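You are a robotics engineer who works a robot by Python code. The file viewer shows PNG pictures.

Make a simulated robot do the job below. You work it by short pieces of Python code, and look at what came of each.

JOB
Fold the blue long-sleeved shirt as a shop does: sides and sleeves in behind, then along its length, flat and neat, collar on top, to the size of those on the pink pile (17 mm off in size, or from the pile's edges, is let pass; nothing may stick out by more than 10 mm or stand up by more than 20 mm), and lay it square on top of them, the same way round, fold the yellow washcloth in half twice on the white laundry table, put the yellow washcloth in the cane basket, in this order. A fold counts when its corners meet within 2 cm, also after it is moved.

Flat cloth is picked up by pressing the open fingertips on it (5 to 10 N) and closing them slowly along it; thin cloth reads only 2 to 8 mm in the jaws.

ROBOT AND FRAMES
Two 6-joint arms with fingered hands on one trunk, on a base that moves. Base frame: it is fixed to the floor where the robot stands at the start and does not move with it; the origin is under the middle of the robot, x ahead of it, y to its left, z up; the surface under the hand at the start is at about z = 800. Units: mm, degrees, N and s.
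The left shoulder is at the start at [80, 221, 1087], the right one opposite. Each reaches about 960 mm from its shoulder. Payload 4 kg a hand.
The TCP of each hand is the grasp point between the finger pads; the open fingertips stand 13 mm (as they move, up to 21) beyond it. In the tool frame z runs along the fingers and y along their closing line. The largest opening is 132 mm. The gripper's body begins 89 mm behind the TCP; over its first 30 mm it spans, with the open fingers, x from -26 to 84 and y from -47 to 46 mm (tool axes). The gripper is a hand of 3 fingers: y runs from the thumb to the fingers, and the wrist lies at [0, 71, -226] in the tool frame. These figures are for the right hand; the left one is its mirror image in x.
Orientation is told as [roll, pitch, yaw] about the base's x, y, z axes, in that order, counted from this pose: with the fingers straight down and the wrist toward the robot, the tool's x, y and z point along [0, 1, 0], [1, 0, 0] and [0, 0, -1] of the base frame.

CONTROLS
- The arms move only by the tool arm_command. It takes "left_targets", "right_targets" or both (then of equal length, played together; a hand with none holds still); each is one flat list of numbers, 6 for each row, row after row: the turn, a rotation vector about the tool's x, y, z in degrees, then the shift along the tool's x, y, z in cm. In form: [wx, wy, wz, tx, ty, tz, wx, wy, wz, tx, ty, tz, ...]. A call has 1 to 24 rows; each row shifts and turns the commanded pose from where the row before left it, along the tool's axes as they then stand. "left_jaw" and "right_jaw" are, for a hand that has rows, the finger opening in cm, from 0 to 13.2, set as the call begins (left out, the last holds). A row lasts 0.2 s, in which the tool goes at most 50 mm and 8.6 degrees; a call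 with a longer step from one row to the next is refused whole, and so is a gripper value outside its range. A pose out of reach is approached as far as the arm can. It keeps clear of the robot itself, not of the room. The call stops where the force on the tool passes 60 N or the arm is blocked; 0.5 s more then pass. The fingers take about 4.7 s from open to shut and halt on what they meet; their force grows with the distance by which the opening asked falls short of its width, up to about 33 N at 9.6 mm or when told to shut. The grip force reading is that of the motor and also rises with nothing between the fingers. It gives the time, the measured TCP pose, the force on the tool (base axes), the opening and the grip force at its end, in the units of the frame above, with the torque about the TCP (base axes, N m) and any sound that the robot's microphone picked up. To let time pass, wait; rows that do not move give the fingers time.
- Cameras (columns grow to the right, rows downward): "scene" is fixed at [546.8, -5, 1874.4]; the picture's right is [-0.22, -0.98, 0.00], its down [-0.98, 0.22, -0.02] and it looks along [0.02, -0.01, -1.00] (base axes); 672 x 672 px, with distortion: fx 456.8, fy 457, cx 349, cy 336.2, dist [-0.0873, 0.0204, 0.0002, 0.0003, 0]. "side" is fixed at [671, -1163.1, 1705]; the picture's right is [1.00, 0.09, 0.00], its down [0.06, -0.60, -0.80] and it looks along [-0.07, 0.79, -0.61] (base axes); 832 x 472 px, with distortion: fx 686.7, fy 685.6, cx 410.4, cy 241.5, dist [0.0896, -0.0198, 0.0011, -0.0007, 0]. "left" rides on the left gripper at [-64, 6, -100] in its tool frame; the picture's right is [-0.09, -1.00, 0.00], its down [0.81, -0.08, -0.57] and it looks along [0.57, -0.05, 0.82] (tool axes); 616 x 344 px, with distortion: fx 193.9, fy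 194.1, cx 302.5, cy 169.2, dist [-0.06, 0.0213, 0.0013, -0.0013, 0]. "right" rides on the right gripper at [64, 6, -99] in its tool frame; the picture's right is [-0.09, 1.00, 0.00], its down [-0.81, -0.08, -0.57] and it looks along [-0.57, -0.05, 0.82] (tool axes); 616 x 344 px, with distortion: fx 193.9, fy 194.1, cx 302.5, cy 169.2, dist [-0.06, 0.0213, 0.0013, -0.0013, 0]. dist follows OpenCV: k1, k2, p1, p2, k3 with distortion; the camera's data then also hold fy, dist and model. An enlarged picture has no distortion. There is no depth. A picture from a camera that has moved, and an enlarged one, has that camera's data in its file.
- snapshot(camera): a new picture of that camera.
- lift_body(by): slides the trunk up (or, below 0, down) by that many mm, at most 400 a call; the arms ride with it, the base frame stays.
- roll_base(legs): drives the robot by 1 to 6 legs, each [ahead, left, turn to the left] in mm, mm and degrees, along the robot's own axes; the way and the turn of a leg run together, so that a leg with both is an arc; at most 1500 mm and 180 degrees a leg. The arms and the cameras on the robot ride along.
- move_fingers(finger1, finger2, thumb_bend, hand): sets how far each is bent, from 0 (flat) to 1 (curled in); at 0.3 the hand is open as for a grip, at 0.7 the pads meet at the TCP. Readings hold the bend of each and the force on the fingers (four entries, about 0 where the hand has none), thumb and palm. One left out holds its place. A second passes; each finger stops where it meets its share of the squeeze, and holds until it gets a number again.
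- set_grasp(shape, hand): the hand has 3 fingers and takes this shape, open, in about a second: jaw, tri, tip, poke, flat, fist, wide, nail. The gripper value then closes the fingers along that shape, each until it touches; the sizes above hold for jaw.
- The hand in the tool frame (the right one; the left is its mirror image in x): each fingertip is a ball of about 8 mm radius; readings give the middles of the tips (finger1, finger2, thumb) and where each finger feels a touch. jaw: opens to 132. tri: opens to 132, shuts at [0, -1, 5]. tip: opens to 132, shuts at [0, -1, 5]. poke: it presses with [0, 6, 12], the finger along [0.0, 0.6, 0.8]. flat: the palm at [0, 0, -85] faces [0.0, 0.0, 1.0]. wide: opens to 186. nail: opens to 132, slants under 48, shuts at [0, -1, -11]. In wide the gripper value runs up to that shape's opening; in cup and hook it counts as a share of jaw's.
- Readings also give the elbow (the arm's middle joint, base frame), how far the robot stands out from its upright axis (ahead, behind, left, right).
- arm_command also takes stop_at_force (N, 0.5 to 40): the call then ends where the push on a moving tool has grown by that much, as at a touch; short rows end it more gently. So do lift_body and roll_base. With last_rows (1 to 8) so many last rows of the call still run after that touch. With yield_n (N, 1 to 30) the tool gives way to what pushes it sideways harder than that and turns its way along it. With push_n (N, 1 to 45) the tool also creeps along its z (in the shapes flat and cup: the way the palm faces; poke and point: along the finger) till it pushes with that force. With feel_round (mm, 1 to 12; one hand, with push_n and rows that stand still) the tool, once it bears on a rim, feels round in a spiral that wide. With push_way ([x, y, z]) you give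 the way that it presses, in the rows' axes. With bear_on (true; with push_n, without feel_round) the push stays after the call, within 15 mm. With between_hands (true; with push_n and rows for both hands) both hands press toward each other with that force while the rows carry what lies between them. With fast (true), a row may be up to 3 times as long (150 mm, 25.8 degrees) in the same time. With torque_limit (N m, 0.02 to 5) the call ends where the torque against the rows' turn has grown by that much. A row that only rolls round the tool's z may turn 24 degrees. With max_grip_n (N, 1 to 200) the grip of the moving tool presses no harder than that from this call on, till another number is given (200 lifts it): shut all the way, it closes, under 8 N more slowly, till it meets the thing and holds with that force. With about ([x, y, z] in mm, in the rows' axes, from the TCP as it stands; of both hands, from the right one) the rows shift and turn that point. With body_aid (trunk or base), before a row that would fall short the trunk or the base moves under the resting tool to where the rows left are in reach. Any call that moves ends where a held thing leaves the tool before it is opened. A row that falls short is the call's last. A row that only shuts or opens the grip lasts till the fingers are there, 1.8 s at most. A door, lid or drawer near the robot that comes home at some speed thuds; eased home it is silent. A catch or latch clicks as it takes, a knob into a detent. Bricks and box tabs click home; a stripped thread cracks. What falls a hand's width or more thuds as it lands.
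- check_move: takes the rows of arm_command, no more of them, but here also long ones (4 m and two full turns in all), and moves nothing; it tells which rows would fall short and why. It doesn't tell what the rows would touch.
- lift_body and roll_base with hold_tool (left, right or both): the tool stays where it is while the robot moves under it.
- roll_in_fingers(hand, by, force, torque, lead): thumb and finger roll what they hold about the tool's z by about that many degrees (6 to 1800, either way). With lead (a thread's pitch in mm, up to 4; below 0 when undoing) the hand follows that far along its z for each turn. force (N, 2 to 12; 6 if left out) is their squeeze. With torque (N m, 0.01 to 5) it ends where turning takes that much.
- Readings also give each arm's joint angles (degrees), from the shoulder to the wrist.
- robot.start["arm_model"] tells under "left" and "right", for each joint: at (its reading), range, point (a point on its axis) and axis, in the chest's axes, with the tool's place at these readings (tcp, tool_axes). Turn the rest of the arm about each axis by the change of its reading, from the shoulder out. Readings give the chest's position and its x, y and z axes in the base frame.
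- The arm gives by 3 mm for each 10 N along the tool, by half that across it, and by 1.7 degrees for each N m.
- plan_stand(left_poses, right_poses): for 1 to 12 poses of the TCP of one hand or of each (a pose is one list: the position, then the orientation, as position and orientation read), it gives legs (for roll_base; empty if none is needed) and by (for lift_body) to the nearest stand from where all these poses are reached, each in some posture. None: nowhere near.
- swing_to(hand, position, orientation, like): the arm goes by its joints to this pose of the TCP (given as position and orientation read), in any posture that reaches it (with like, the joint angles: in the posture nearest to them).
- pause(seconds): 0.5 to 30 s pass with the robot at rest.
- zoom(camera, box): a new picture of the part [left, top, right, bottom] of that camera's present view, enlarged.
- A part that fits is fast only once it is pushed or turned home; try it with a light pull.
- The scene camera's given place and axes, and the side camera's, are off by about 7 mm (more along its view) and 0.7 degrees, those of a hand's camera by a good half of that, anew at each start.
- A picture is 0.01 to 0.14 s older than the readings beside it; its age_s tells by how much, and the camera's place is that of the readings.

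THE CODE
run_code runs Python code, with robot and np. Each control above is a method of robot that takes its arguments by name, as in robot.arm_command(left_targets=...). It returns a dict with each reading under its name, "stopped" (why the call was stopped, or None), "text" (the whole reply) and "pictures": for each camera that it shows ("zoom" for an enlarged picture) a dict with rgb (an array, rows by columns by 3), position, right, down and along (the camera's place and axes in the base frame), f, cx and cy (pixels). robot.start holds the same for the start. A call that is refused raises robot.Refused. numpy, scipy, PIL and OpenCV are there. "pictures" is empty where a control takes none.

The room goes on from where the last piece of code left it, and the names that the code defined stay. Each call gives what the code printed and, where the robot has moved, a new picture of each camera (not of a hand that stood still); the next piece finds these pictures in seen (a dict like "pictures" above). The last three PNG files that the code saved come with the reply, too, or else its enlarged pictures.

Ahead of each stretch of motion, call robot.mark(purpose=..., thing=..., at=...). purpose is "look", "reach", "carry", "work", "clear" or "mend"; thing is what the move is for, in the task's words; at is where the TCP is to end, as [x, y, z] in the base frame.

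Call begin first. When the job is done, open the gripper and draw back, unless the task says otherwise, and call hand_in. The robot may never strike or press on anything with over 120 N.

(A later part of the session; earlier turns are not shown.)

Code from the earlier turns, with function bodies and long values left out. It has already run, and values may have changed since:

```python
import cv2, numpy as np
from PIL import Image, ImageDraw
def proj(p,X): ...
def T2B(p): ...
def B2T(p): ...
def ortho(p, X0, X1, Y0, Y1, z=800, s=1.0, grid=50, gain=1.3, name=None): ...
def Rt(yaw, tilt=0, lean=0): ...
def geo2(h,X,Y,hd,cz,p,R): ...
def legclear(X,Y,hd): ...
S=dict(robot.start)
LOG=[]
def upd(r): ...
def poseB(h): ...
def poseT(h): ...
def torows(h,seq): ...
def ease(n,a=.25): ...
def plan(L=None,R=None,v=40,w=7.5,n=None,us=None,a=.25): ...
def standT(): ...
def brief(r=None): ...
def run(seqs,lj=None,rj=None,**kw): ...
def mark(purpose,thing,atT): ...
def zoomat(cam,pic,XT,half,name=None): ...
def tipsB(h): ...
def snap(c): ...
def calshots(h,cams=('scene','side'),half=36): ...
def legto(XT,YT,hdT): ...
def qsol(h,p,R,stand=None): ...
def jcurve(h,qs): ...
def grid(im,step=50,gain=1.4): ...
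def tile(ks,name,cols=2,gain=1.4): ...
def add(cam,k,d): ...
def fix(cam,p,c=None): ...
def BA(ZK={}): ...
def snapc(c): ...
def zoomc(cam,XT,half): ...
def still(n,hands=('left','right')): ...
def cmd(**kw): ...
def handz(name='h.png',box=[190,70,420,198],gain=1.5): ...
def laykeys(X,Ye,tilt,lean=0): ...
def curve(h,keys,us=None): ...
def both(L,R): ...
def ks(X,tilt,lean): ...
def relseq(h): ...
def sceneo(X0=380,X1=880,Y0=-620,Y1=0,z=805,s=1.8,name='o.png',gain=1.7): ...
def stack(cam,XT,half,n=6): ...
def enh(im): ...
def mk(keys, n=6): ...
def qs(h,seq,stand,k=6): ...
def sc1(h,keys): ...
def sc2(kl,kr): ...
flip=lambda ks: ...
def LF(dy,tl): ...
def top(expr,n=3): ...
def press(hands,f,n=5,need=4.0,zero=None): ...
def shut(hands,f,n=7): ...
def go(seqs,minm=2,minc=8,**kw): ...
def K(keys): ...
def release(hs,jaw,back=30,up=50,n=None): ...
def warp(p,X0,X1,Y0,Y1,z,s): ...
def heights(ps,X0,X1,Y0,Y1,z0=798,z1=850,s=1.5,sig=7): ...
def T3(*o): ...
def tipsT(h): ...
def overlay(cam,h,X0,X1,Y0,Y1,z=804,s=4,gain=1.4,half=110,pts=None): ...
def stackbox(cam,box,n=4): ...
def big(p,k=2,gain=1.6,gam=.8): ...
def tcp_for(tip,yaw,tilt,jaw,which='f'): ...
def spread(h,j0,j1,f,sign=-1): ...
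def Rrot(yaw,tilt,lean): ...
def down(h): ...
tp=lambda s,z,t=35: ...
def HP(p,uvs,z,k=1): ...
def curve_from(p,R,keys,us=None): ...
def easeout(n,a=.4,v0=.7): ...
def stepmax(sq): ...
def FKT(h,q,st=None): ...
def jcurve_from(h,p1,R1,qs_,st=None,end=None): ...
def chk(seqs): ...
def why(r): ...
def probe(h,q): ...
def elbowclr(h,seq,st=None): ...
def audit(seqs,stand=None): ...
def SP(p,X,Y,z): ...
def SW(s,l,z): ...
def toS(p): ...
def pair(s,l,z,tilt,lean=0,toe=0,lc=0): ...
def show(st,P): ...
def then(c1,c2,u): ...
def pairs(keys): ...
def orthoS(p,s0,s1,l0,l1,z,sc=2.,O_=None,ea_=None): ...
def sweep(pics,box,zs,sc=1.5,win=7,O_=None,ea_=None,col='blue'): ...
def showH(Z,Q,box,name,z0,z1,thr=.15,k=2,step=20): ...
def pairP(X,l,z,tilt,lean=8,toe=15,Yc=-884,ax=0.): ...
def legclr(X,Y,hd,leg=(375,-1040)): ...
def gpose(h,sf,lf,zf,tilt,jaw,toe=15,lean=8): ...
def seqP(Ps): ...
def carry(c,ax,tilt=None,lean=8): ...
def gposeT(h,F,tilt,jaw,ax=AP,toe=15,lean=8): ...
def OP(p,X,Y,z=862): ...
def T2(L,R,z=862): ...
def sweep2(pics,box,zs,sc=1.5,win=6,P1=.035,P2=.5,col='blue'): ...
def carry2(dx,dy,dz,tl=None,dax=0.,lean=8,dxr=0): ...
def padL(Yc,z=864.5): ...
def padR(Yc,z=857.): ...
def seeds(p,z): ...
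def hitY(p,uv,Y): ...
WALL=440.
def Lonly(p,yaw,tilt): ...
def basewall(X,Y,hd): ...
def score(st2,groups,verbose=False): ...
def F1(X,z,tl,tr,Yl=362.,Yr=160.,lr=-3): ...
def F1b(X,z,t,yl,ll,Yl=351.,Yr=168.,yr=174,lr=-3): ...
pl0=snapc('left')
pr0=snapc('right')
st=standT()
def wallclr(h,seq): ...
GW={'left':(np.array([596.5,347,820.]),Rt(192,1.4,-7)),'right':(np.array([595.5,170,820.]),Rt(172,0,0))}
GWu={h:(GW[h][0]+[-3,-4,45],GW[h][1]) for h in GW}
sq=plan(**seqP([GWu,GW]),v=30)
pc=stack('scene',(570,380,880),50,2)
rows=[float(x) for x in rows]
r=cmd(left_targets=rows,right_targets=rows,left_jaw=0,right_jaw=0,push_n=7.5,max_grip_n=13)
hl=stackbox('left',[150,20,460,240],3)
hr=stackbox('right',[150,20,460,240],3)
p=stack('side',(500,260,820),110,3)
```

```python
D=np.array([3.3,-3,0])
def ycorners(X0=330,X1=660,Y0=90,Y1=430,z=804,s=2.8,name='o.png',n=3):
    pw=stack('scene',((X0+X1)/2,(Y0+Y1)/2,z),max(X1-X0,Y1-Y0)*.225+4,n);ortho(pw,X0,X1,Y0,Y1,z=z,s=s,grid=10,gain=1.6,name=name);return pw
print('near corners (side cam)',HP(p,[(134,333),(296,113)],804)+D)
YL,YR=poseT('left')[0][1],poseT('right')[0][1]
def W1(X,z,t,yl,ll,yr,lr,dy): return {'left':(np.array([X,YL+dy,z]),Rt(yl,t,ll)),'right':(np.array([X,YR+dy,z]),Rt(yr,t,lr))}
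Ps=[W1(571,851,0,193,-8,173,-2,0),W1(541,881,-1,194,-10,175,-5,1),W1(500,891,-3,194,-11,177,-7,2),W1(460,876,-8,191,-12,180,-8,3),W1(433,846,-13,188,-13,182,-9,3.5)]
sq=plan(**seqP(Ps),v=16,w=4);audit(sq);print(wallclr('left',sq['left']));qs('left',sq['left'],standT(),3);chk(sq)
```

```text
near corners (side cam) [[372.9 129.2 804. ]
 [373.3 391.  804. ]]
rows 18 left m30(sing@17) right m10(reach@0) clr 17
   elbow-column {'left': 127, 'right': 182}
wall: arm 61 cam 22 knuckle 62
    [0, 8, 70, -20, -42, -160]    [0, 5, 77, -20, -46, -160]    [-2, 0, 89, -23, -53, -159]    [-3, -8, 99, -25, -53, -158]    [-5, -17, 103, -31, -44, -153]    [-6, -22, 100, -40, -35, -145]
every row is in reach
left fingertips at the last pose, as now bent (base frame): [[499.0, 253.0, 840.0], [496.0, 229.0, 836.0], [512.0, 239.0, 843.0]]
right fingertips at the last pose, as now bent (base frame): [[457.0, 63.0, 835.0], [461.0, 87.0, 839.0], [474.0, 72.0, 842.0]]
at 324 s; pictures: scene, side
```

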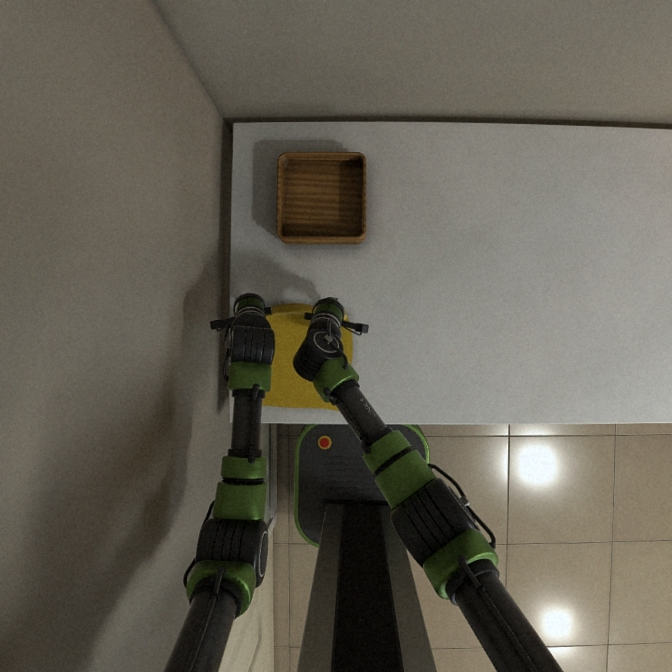

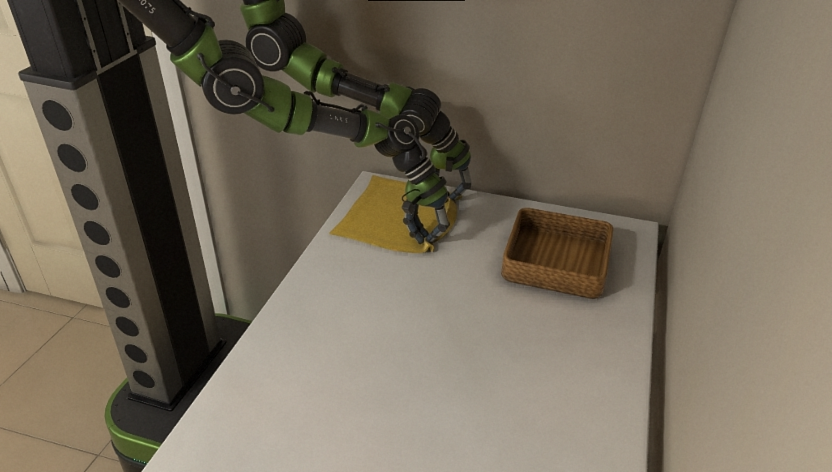

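```python
mark('work',"yellow washcloth, first fold",Ps[-1]['left'][0])
r=go(sq);why(r)
hl=stackbox('left',[120,0,500,240],3);hr=stackbox('right',[120,0,500,240],3)
Image.fromarray(np.hstack([ortho(hl,330,550,290,430,z=804,s=3.2,grid=10,gain=1.5),ortho(hr,330,550,90,230,z=804,s=3.2,grid=10,gain=1.5)])).save('o.png')
p=stack('side',(440,260,830),90,3);Image.fromarray(big(p,1,1.5)).save('s.png')
```

```text
rows 18 left m30(sing@17) right m10(reach@0) clr 17
   elbow-column {'left': 127, 'right': 182}
left t 327.8 [432.2 347.  843.6] rpy [ -12.7   12.7 -171.9] F [-1.6 -0.5  1.9] w 0.0 g 13.0 q [  -6.  -22.   99.  -41.  -33. -143.]
right t 327.8 [432.1 176.2 843.3] rpy [  -8.9   12.9 -178.4] F [ 0.5 -0.5 -0.4] w 0.0 g 12.7 q [ -53.   -3.   83.  -48.  -47. -103.]
!! stops so far: 1
at 328 s; pictures: scene, right, left, side, o.png, s.png
```

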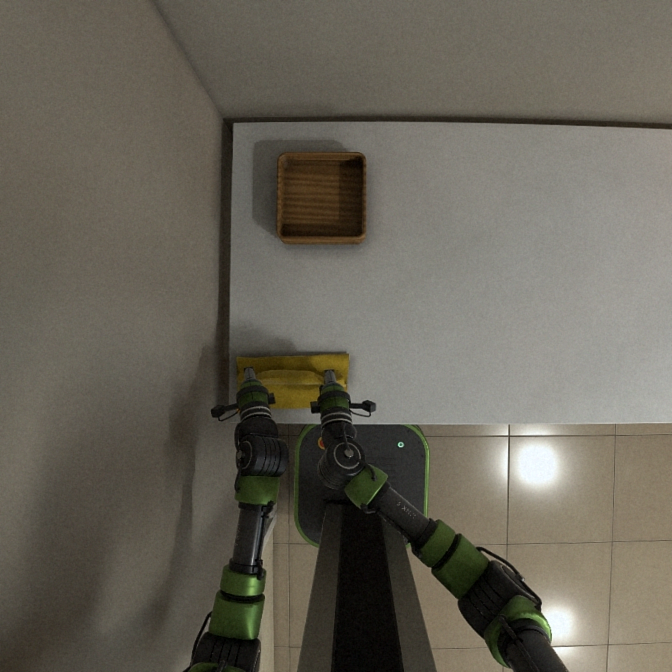

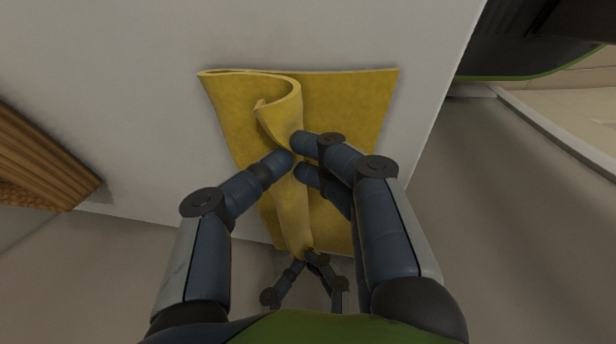

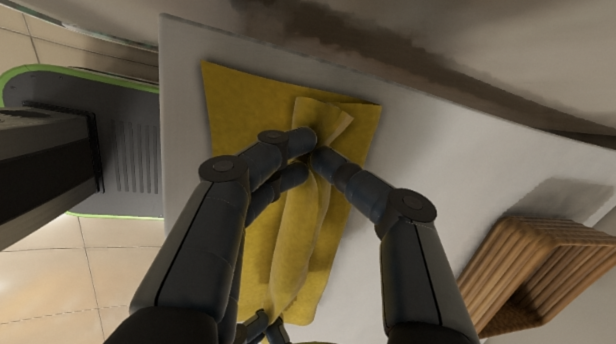

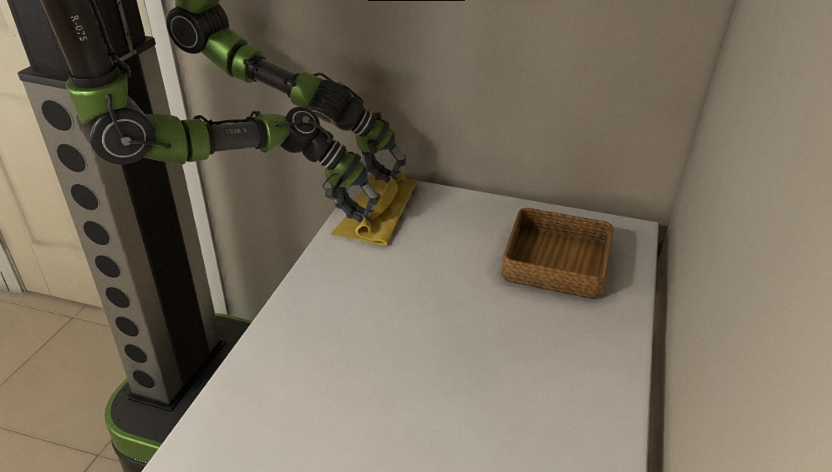

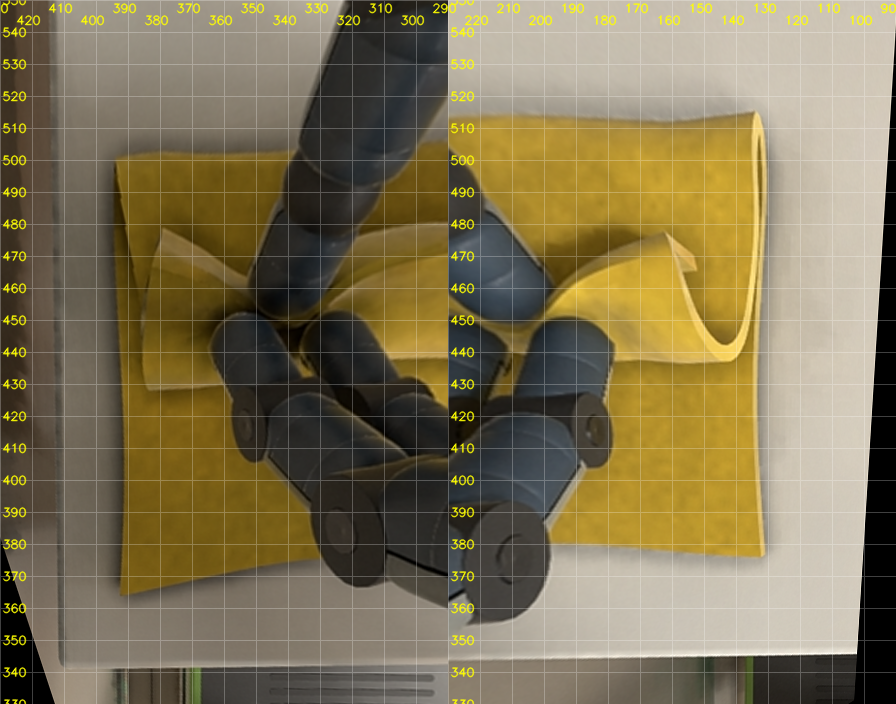

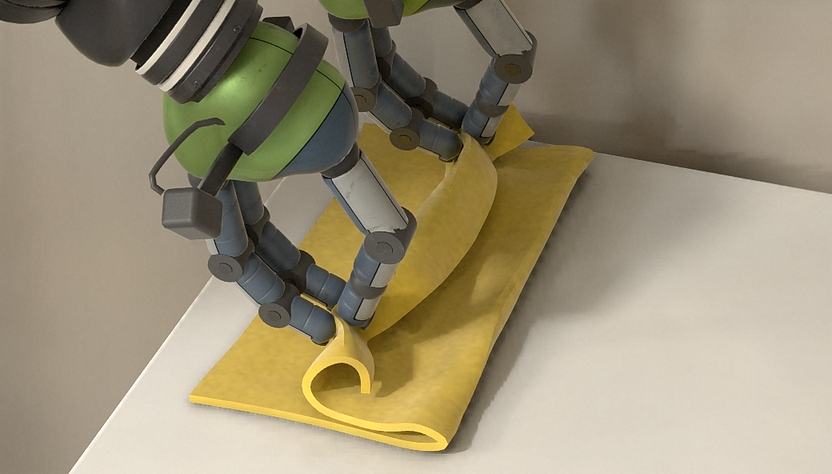

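```python
brief()
print(standT(), YL, YR)
pw=ycorners(320,660,90,430,z=804,s=2.6,name='o.png')
ps=stack('side',(440,260,830),70,3)
Image.fromarray(np.clip(ps['rgb']*1.3,0,255).astype(np.uint8)).save('side.png')
a=snapc('left');b=snapc('right')
im=np.vstack([a['rgb'],b['rgb']]);Image.fromarray(im).resize((924,1032),Image.LANCZOS).save('h.png')
```

```text
left t 327.8 [432.2 347.  843.6] rpy [ -12.7   12.7 -171.9] F [-1.6 -0.5  1.9] w 0.0 g 13.0 q [  -6.  -22.   99.  -41.  -33. -143.]
right t 327.8 [432.1 176.2 843.3] rpy [  -8.9   12.9 -178.4] F [ 0.5 -0.5 -0.4] w 0.0 g 12.7 q [ -53.   -3.   83.  -48.  -47. -103.]
(np.float64(25.6835389208269), np.float64(84.4973717254115), np.float64(-0.520808598228503), np.float64(1518.1)) 343.60672329658536 173.75162917256833
at 328 s; pictures: o.png, side.png, h.png
```

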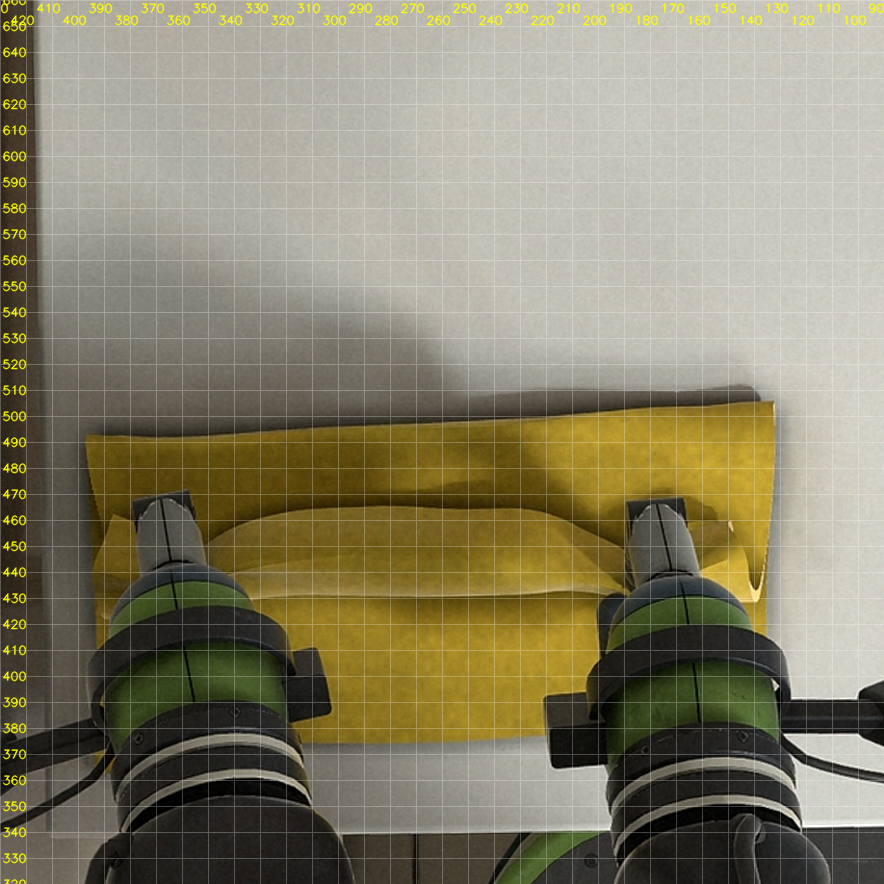

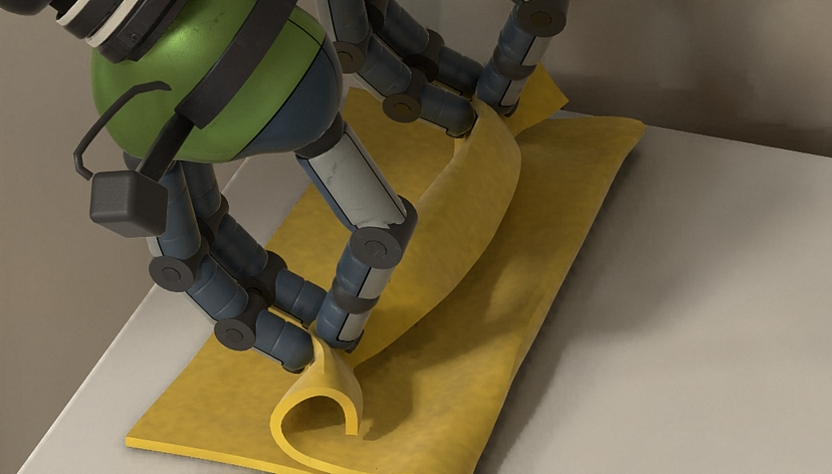

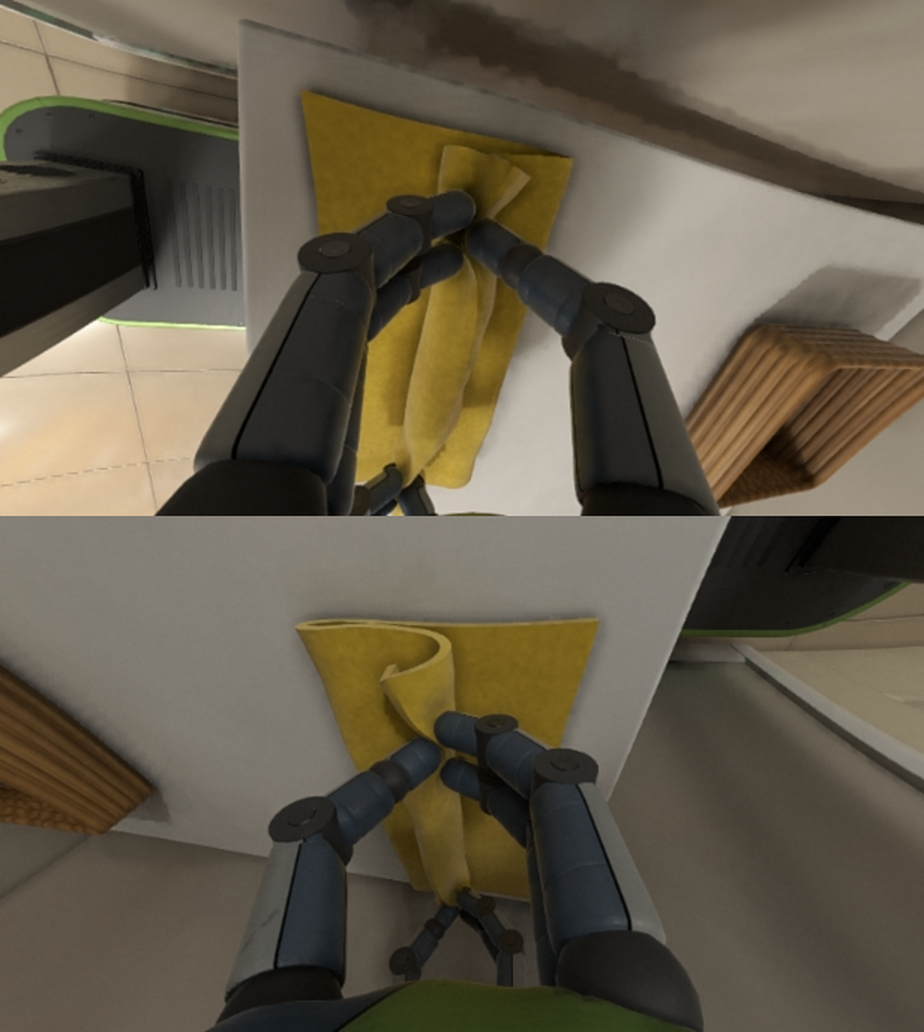

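```python
print(len(LOG)); print([k for k in LOG[-1].keys()])
for i,r in enumerate(LOG):
    try:
        s='%3d t%6.1f'%(i,r['time_s'])
        for h in('left','right'):
            p=B2T(r[h+'_position']); 
            s+=' | %s %s w%5.1f Fz%5.1f'%(p.round(0),np.round(r[h+'_orientation']),r[h+'_gripper_width'],r[h+'_wrist_force'][2])
        print(s)
    except Exception as e: print(i,e)
for h in('left','right'): print(tipsT(h).round(1))
```

```text
2. -352.  817.] [   0.    1. -110.] w 62.7 Fz  7.2 | [ 751. -416.  842.] [ -0.  30. -95.] w  0.0 Fz  0.2
 28 t 118.3 | [ 447. -381.  849.] [   0.    0. -109.] w 64.6 Fz  1.5 | [ 751. -416.  843.] [ -0.  30. -95.] w  0.0 Fz  0.4
 29 t 121.3 | [ 448. -380.  821.] [   0.   -1. -109.] w  9.0 Fz  1.7 | [ 751. -416.  842.] [ -0.  30. -95.] w  0.0 Fz  0.3
 30 t 126.5 | [ 452. -350.  816.] [   0.   -1. -109.] w 29.8 Fz  8.7 | [ 751. -416.  843.] [ -0.  30. -95.] w  0.0 Fz  0.2
 31 t 130.3 | [ 451. -349.  859.] [   0.   -1. -109.] w 70.7 Fz  1.5 | [ 751. -416.  842.] [ -0.  30. -95.] w  0.0 Fz  0.5
 32 t 135.5 | [ 451. -349.  860.] [   0.   -1. -109.] w 71.0 Fz  1.4 | [ 751. -443.  882.] [ -0.  30. -95.] w 24.0 Fz -0.3
 33 t 139.8 | [ 468. -295.  846.] [   0.    9. -117.] w 71.0 Fz  1.7 | [ 427. -424.  833.] [  0.  30. -81.] w 24.0 Fz  1.0
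 34 t 141.8 | [ 468. -295.  846.] [   0.    9. -117.] w 71.0 Fz  1.8 | [ 428. -424.  825.] [  0.  30. -81.] w 22.1 Fz  6.9
 35 t 144.4 | [ 474. -273.  826.] [  -0.    9. -117.] w 71.0 Fz  2.3 | [ 427. -423.  826.] [  0.  30. -81.] w 22.7 Fz 10.5
 36 t 145.4 | [ 474. -273.  824.] [  -0.    9. -117.] w 71.0 Fz  3.6 | [ 427. -423.  826.] [  0.  30. -81.] w 22.7 Fz 11.1
 37 t 148.0 | [ 492. -203.  824.] [  -0.    9. -117.] w 72.0 Fz  5.8 | [ 427. -423.  826.] [  0.  30. -81.] w 23.4 Fz 10.5
 38 t 149.8 | [ 495. -189.  824.] [  -0.    9. -117.] w 71.7 Fz  5.8 | [ 427. -423.  826.] [  0.  30. -81.] w 22.7 Fz 10.6
 39 t 151.4 | [ 495. -182.  865.] [   0.    2. -117.] w 71.0 Fz  1.8 | [ 427. -423.  826.] [  0.  30. -81.] w 23.0 Fz 10.8
 40 t 154.8 | [ 546. -264.  827.] [   0.  -35. -137.] w 30.1 Fz  1.4 | [ 427. -423.  826.] [  0.  30. -81.] w 23.0 Fz 11.1
 41 t 156.0 | [ 535. -280.  827.] [   0.  -35. -137.] w 31.0 Fz  1.2 | [ 427. -423.  826.] [  0.  30. -81.] w 23.0 Fz 10.8
 42 t 158.2 | [ 539. -275.  822.] [   0.  -35. -138.] w  0.0 Fz  1.5 | [ 428. -423.  826.] [  0.  30. -81.] w 22.1 Fz 11.7
 43 t 160.6 | [ 531. -292.  862.] [  -0.  -14. -127.] w  0.0 Fz  1.3 | [ 427. -423.  826.] [  0.  30. -81.] w 23.0 Fz 11.0
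 44 t 163.9 | [ 512. -343.  843.] [  -4.    9. -101.] w  0.0 Fz  2.2 | [ 428. -423.  826.] [  0.  30. -81.] w 23.0 Fz 10.7
 45 t 165.9 | [ 512. -340.  848.] [  -4.    9. -101.] w 29.4 Fz  2.3 | [ 428. -423.  826.] [  0.  30. -81.] w 23.0 Fz 10.7
 46 t 167.9 | [ 508. -290.  868.] [   0.  -20. -125.] w 29.4 Fz  1.1 | [ 427. -423.  826.] [  0.  30. -81.] w 23.4 Fz 11.0
 47 t 170.5 | [ 487. -300.  826.] [  11.  -20. -178.] w 20.8 Fz  1.8 | [ 427. -423.  826.] [  0.  30. -81.] w 22.7 Fz 11.2
 48 t 172.0 | [ 487. -300.  824.] [  11.  -20. -178.] w  0.0 Fz  2.1 | [ 427. -423.  826.] [  0.  30. -81.] w 23.0 Fz 10.4
 49 t 175.4 | [ 462. -272.  848.] [  -0.  -12. -115.] w  0.0 Fz  1.3 | [ 427. -423.  826.] [  0.  30. -81.] w 23.0 Fz 10.7
 50 t 177.3 | [ 454. -317.  821.] [   0.    9. -114.] w  0.0 Fz  2.7 | [ 427. -423.  826.] [  0.  30. -81.] w 23.0 Fz  9.9
 51 t 180.1 | [ 450. -339.  852.] [  -0.   -3. -114.] w 37.1 Fz  1.1 | [ 438. -518.  885.] [ -0.  22. -64.] w 23.0 Fz  0.4
 52 t 183.5 | [ 676. -177.  845.] [  0.  -1. -97.] w 37.1 Fz  1.5 | [ 692. -579.  933.] [ 24. -42. -16.] w 23.0 Fz -2.0
 53 t 185.4 | [ 684. -173.  818.] [  0.   0. -95.] w 37.1 Fz  1.3 | [ 692. -579.  934.] [ 24. -42. -16.] w 23.0 Fz -2.0
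 54 t 189.0 | [ 687. -189.  817.] [  0.   0. -96.] w  0.0 Fz  7.6 | [ 692. -579.  934.] [ 24. -42. -16.] w 23.0 Fz -2.1
 55 t 190.0 | [ 686. -191.  820.] [  0.   0. -96.] w  0.0 Fz  2.4 | [ 694. -581.  935.] [ 24. -43. -16.] w 49.9 Fz -2.0
 56 t 195.2 | [ 492. -458.  880.] [   0.   15. -176.] w  0.0 Fz  2.8 | [ 814. -679.  943.] [-40. -30.  94.] w 50.2 Fz -1.8
 57 t 196.9 | [ 462. -408.  846.] [  -0.   22. -174.] w  0.0 Fz  2.7 | [ 814. -679.  943.] [-40. -30.  94.] w 50.2 Fz -1.9
 58 t 198.3 | [ 468. -400.  828.] [   0.   22. -177.] w  0.0 Fz  3.1 | [ 814. -679.  944.] [-40. -30.  94.] w 50.2 Fz -1.8
 59 t 201.5 | [ 419. -407.  899.] [ -0.  -0. 171.] w 50.6 Fz  1.3 | [ 814. -679.  944.] [-40. -30.  94.] w 50.2 Fz -2.1
 60 t 203.7 | [ 416. -347.  900.] [ -0.  -0. 138.] w 50.6 Fz  1.4 | [ 601. -790.  943.] [-40. -30.  61.] w 50.2 Fz -1.6
 61 t 209.1 | [ 796. -389.  823.] [  3.  -3. 154.] w 41.6 Fz  2.1 | [ 770. -501.  824.] [ -3.  -2. 154.] w 41.6 Fz  0.6
 62 t 210.0 | [ 796. -389.  820.] [  3.  -3. 154.] w 41.6 Fz  2.2 | [ 770. -501.  821.] [ -3.  -2. 154.] w 41.6 Fz  1.4
 63 t 215.3 | [ 777. -385.  818.] [  3.  -3. 154.] w  0.0 Fz  6.3 | [ 753. -496.  819.] [ -3.  -2. 154.] w  0.6 Fz  5.2
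 64 t 220.7 | [ 533. -333.  895.] [  3.  22. 154.] w  0.0 Fz  2.8 | [ 508. -446.  897.] [ -3.  21. 155.] w  0.3 Fz -0.5
 65 t 223.0 | [ 499. -325.  854.] [  3.  28. 154.] w  0.0 Fz  2.5 | [ 475. -437.  854.] [ -3.  28. 154.] w  0.3 Fz -0.9
 66 t 231.2 | [ 424. -304.  893.] [  3.  -8. 154.] w 32.3 Fz  1.4 | [ 399. -419.  897.] [ -3.  -8. 155.] w 32.6 Fz  0.5
 67 t 234.6 | [ 609. -357.  828.] [  8. -13. 170.] w 43.8 Fz  2.4 | [ 584. -449.  828.] [ -8. -13. 139.] w 44.2 Fz  2.4
 68 t 236.9 | [ 610. -357.  822.] [  8. -13. 170.] w 43.8 Fz  5.3 | [ 585. -450.  823.] [ -8. -13. 139.] w 44.2 Fz  8.3
 69 t 239.9 | [ 594. -357.  821.] [  8. -24. 170.] w  8.6 Fz  6.1 | [ 570. -442.  823.] [ -8. -30. 139.] w 11.2 Fz  6.3
 70 t 248.5 | [ 546. -378. 1048.] [  11.   -4. -179.] w  8.3 Fz  1.3 | [ 543. -466. 1050.] [-11.  -4. 151.] w  9.6 Fz -1.2
 71 t 256.4 | [ 425. -832. 1048.] [  11.   -4. -179.] w  8.3 Fz  1.2 | [ 421. -920. 1050.] [-11.  -4. 151.] w  9.6 Fz -0.4
 72 t 261.3 | [ 495. -848.  972.] [   9.  -19. -179.] w  8.6 Fz  0.4 | [ 489. -935.  975.] [ -9. -19. 151.] w  9.6 Fz  0.7
 73 t 264.4 | [ 574. -846.  881.] [   8.  -25. -178.] w  8.6 Fz  1.9 | [ 568. -934.  884.] [ -8. -28. 151.] w  9.6 Fz  2.0
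 74 t 265.7 | [ 576. -843.  874.] [   8.  -25. -179.] w  8.6 Fz  4.3 | [ 571. -932.  877.] [ -8. -28. 152.] w  9.9 Fz  6.4
 75 t 268.1 | [ 595. -837.  875.] [   8.  -10. -178.] w 50.2 Fz  1.9 | [ 592. -936.  876.] [ -8. -12. 151.] w 49.9 Fz  2.4
 76 t 271.4 | [ 522. -811. 1014.] [  1.  -4. 179.] w 50.6 Fz  1.0 | [ 520. -959. 1014.] [ -1.  -4. 152.] w 49.9 Fz  0.1
 77 t 274.6 | [ 594. -840.  875.] [  8. -13. 179.] w 43.2 Fz  2.1 | [ 587. -931.  875.] [ -8. -13. 149.] w 44.2 Fz  3.7
 78 t 277.2 | [ 576. -844.  872.] [  8. -28. 179.] w  5.4 Fz  3.3 | [ 572. -926.  876.] [ -8. -35. 149.] w 13.4 Fz  9.3
 79 t 281.6 | [ 500. -826.  977.] [   9.  -19. -179.] w  5.8 Fz  0.3 | [ 496. -908.  979.] [ -9. -20. 152.] w 10.9 Fz  0.8
 80 t 286.6 | [ 569. -824.  882.] [   8.  -25. -179.] w  5.8 Fz  2.0 | [ 566. -907.  886.] [ -8. -27. 151.] w  9.9 Fz  3.0
 81 t 291.1 | [ 569. -832.  877.] [  8. -25. 179.] w  5.8 Fz  4.4 | [ 565. -914.  881.] [ -8. -27. 149.] w  9.3 Fz  7.7
 82 t 294.1 | [ 589. -830.  877.] [  8.  -9. 179.] w 26.6 Fz  2.6 | [ 591. -924.  876.] [ -8. -12. 149.] w 31.7 Fz  3.0
 83 t 300.3 | [ 525. -803. 1015.] [  1.  -4. 179.] w 51.5 Fz  1.2 | [ 525. -952. 1014.] [ -1.  -4. 152.] w 51.5 Fz  0.5
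 84 t 303.8 | [ 544. -752.  868.] [ -0.  -0. 150.] w 51.5 Fz  1.7 | [  460. -1016.   862.] [ -0.   0. 156.] w 51.5 Fz  0.8
 85 t 306.0 | [ 544. -774.  865.] [ -0.  -0. 150.] w 51.5 Fz  1.5 | [ 459. -995.  866.] [ -0.  -0. 156.] w 51.5 Fz  1.0
 86 t 309.3 | [ 525. -798. 1016.] [  1.  -4. 171.] w 51.5 Fz  1.3 | [ 511. -957. 1014.] [ -1.  -4. 153.] w 51.5 Fz  0.0
 87 t 314.1 | [ 468.  151. 1015.] [   1.   -4. -177.] w 51.5 Fz  1.1 | [ 487.   -8. 1014.] [ -1.  -4. 165.] w 51.5 Fz  0.2
 88 t 318.8 | [596. 348. 820.] [ -7.  -1. 179.] w 36.2 Fz  2.1 | [595. 171. 820.] [  0.  -0. 159.] w 34.9 Fz  1.3
 89 t 319.7 | [596. 347. 818.] [ -7.  -1. 179.] w 35.8 Fz  4.6 | [596. 171. 818.] [  0.  -0. 159.] w 35.5 Fz  3.2
 90 t 323.7 | [580. 344. 818.] [ -7.  -1. 179.] w  0.0 Fz  7.9 | [580. 174. 818.] [  0.   0. 159.] w  0.0 Fz  7.2
 91 t 327.8 | [432. 347. 844.] [-13.  13. 175.] w  0.0 Fz  1.9 | [432. 176. 843.] [ -9.  13. 168.] w  0.0 Fz -0.4
[[430.2 359.2 840.5]
 [431.1 335.6 836.8]
 [444.6 349.7 843.4]]
[[430.5 165.  835.9]
 [429.2 189.5 839.4]
 [444.2 176.7 841.1]]
at 328 s; pictures: none, as the robot has not moved
```

```python
pl,Rl=poseT('left');pr,Rr=poseT('right')
sq=plan(L=[(np.array([421,346.7,841.]),Rt(188.5,-13,-13)),(np.array([413.5,346.3,835.]),Rt(189,-12,-13))],R=[(np.array([422,176,841.]),Rt(182,-13,-9)),(np.array([415.5,175.7,835.]),Rt(182,-12,-9))],v=8)
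print(len(sq['left']),wallclr('left',sq['left']))
mark('work','yellow washcloth',[414,346,835])
r=go(sq);why(r)
pw=ycorners(320,560,90,430,z=804,s=2.6,name='o.png')
ps=stack('side',(440,260,830),70,3)
Image.fromarray(np.clip(ps['rgb']*1.3,0,255).astype(np.uint8)).save('side.png')
a=snapc('left');b=snapc('right')
i1=ortho(a,330,540,260,430,z=806,s=3,grid=10,gain=1.5);i2=ortho(b,330,540,90,260,z=806,s=3,grid=10,gain=1.5)
Image.fromarray(np.hstack([i1,i2])).save('h.png')
```

```text
4 wall: arm 68 cam 33 knuckle 69
rows 4 left m30(sing@0) right m43(sing@0) clr 38
   elbow-column {'left': 127, 'right': 181}
left t 329.2 [412.8 346.6 835.4] rpy [ -13.3   12.3 -171.1] F [-1.  -0.3  1.6] w 0.0 g 13.5 q [  -7.  -24.   99.  -45.  -34. -138.]
right t 329.2 [415.6 176.  835. ] rpy [  -8.9   12.2 -178. ] F [ 0.6 -0.8  0.1] w 0.0 g 13.2 q [ -55.   -4.   83.  -49.  -47. -101.]
!! stops so far: 1
at 329 s; pictures: scene, right, left, side, o.png, side.png, h.png
```

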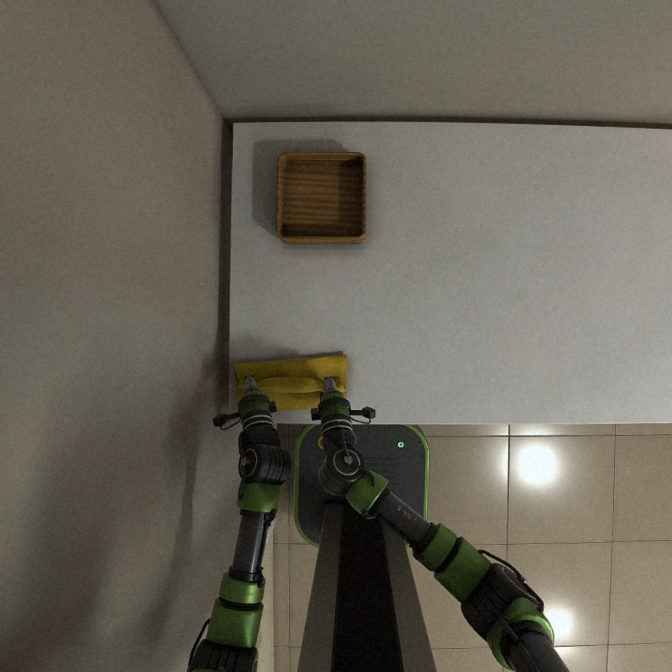

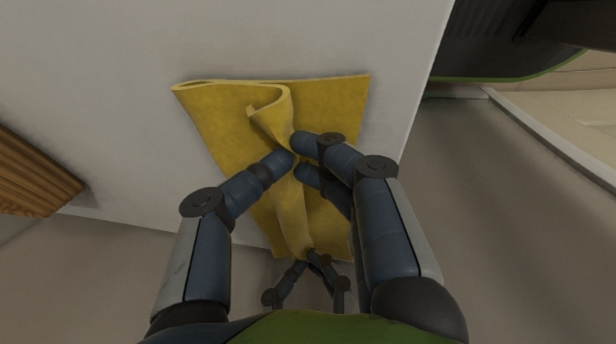

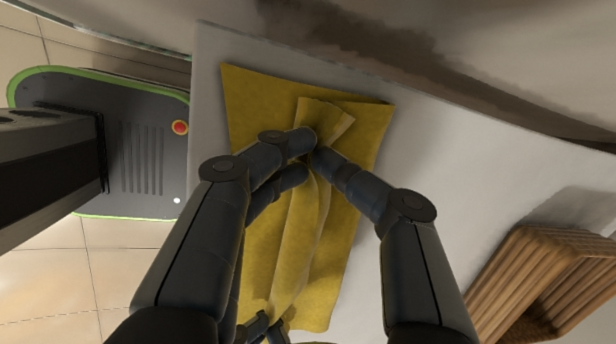

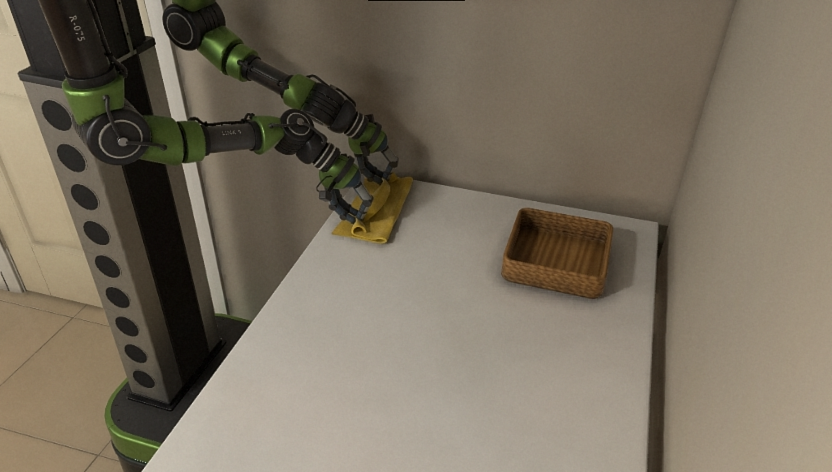

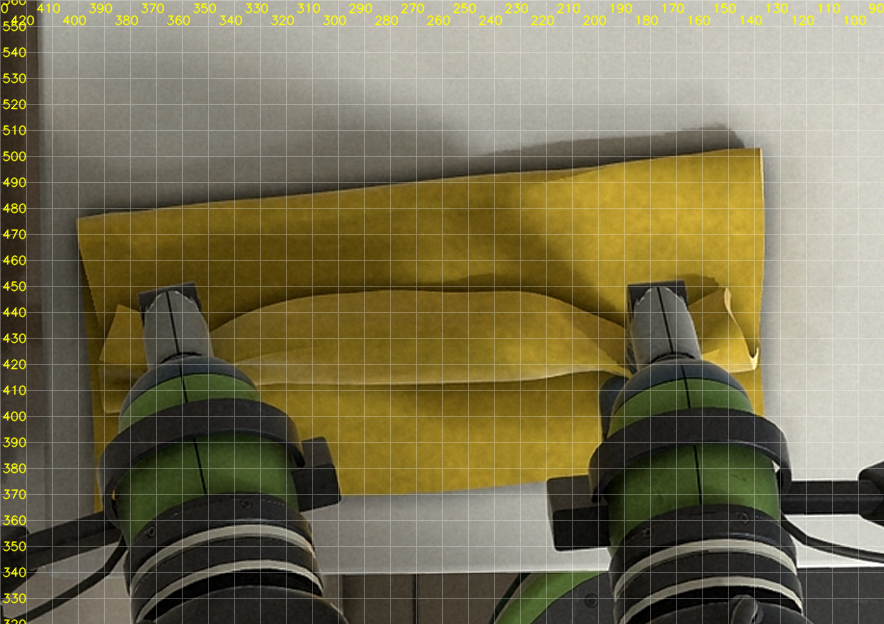

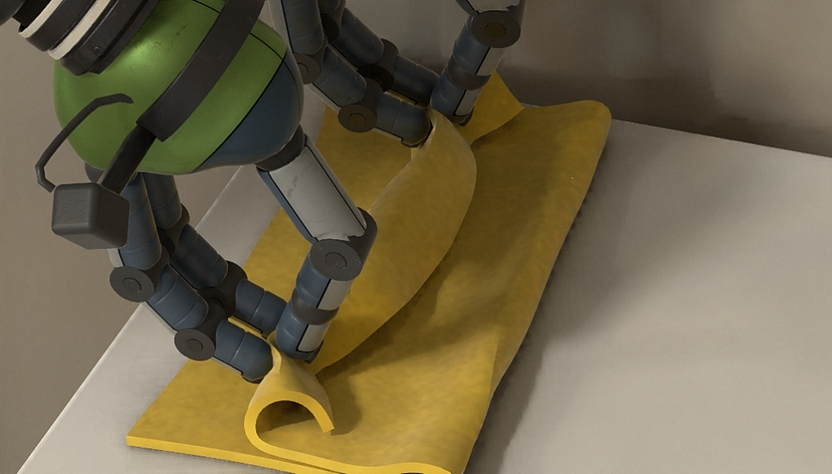

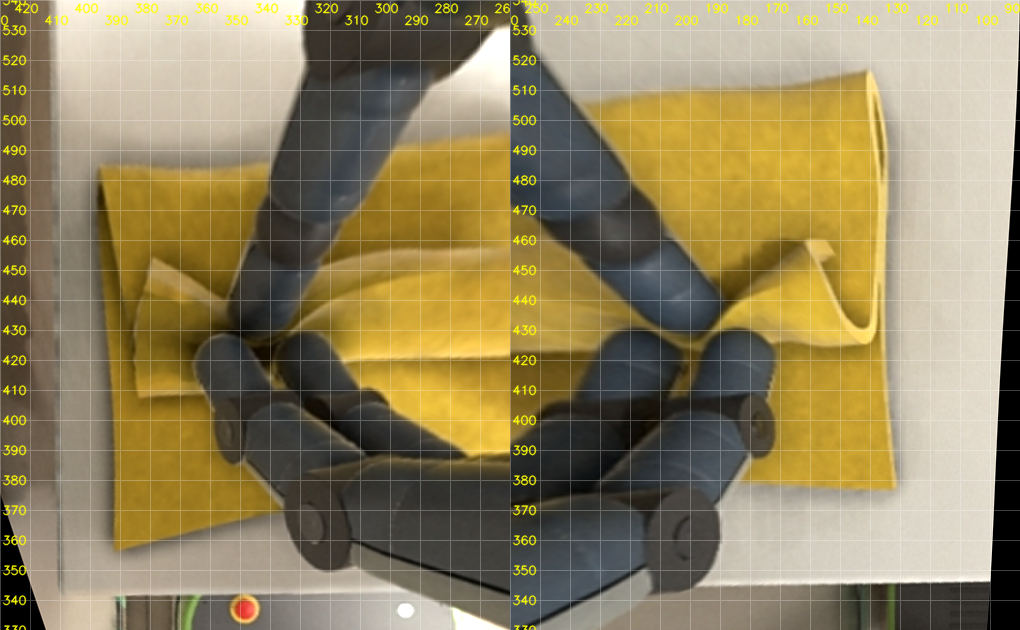

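```python
def vortho(p,X0,X1,Z0,Z1,Y,s=5,gain=1.4,grid=10,dY=0):
    W=int((X1-X0)*s);H=int((Z1-Z0)*s)
    xs=X0+(np.arange(W)+.5)/s;zs=Z1-(np.arange(H)+.5)/s
    ZZ,XX=np.meshgrid(zs,xs,indexing='ij')
    pts=T2B(np.c_[XX.ravel(),np.full(XX.size,Y),ZZ.ravel()])
    uv=proj(p,pts).reshape(H,W,2).astype(np.float32)
    im=cv2.remap(np.ascontiguousarray(p['rgb']),uv[...,0],uv[...,1],cv2.INTER_CUBIC)
    im=np.clip(im.astype(float)*gain,0,255).astype(np.uint8);ov=im.copy()
    for x in range(int(np.ceil(X0/grid))*grid,int(X1)+1,grid): cv2.line(ov,(int((x-X0)*s),0),(int((x-X0)*s),H),(255,255,255),1)
    for z in range(int(np.ceil(Z0/grid))*grid,int(Z1)+1,grid): cv2.line(ov,(0,int((Z1-z)*s)),(W,int((Z1-z)*s)),(255,255,255),1)
    im=cv2.addWeighted(im,.8,ov,.2,0)
    for x in range(int(np.ceil(X0/grid))*grid,int(X1)+1,grid): cv2.putText(im,str(x),(int((x-X0)*s)-14,12),0,.4,(255,0,0),1,cv2.LINE_AA)
    for z in range(int(np.ceil(Z0/grid))*grid,int(Z1)+1,grid): cv2.putText(im,str(z),(2,int((Z1-z)*s)+4),0,.4,(255,0,0),1,cv2.LINE_AA)
    return im
ps=stack('side',(440,140,815),50,4)
Image.fromarray(vortho(ps,355,530,785,870,135,s=6)).save('v.png')
zl=stack('left',(420,385,812),110,3);ortho(zl,340,510,330,420,z=804,s=5,grid=10,gain=1.5,name='hl.png')
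zr=stack('right',(445,140,812),110,3);ortho(zr,360,530,110,200,z=804,s=5,grid=10,gain=1.3,name='hr.png')
print(B2T(zl['position']).round(1),B2T(zr['position']).round(1))
```

```text
[377.8 381.3 941.9] [390.8  92.5 925.9]
at 329 s; pictures: v.png, hl.png, hr.png
```

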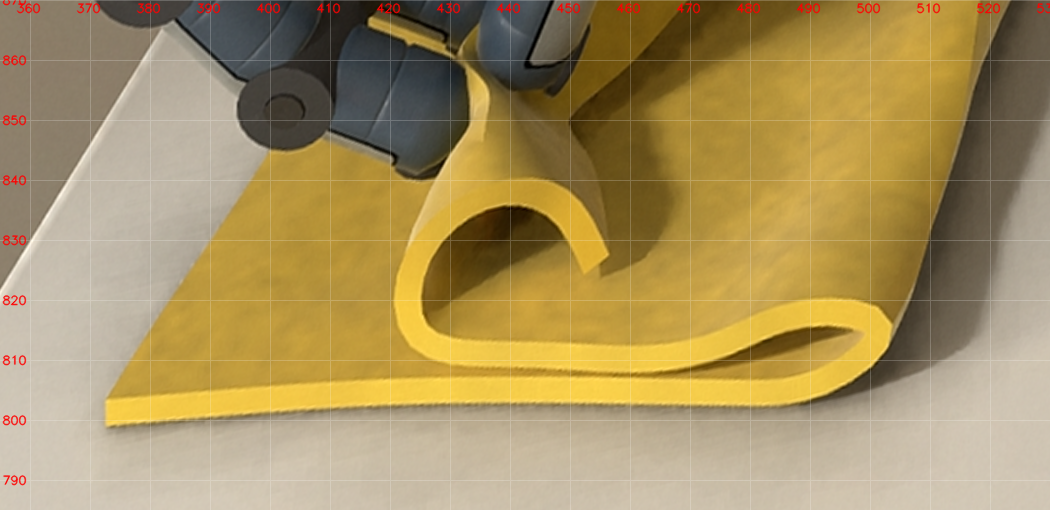

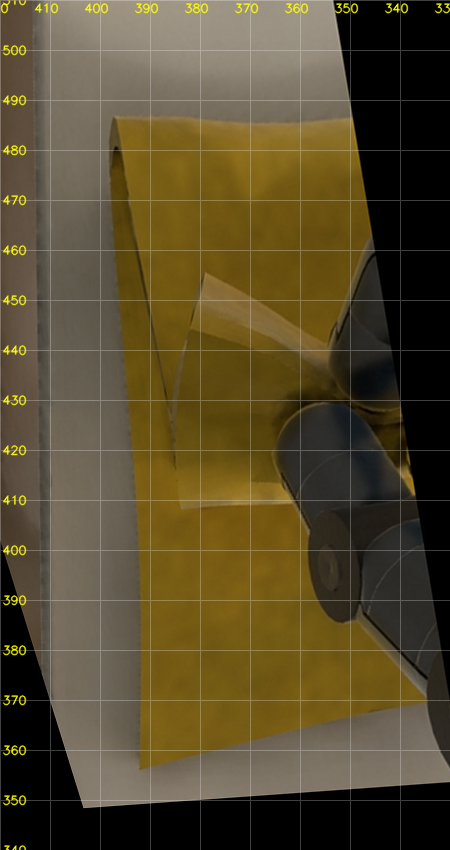

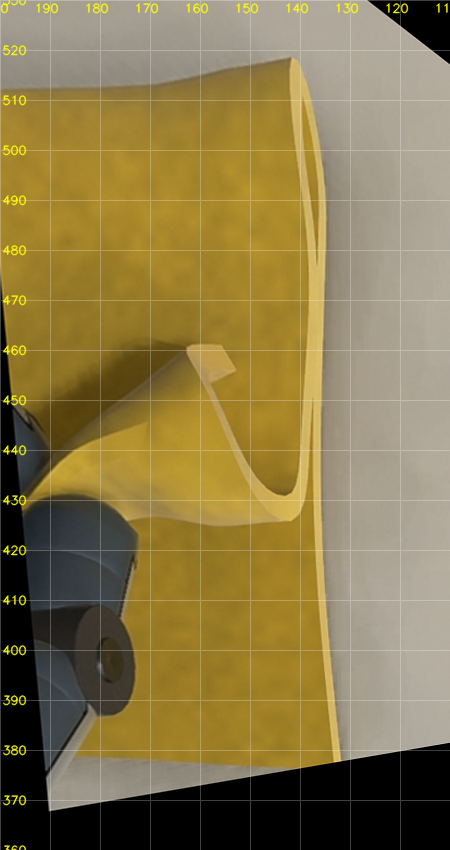

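```python
ps=stack('side',(480,270,812),62,4)
Image.fromarray(np.clip(ps['rgb']*1.5,0,255).astype(np.uint8)).resize((1248,708),Image.LANCZOS).save('side.png')
a=snapc('left');b=snapc('right')
i1=ortho(a,330,540,110,420,z=804,s=2.4,grid=10,gain=1.5);i2=ortho(b,330,540,110,420,z=804,s=2.4,grid=10,gain=1.5)
Image.fromarray(np.vstack([i1,i2])).save('h.png')
ortho(stack('side',(430,270,812),80,4),330,540,110,420,z=804,s=3,grid=10,gain=1.5,name='so.png');
```

```text
at 329 s; pictures: side.png, h.png, so.png
```

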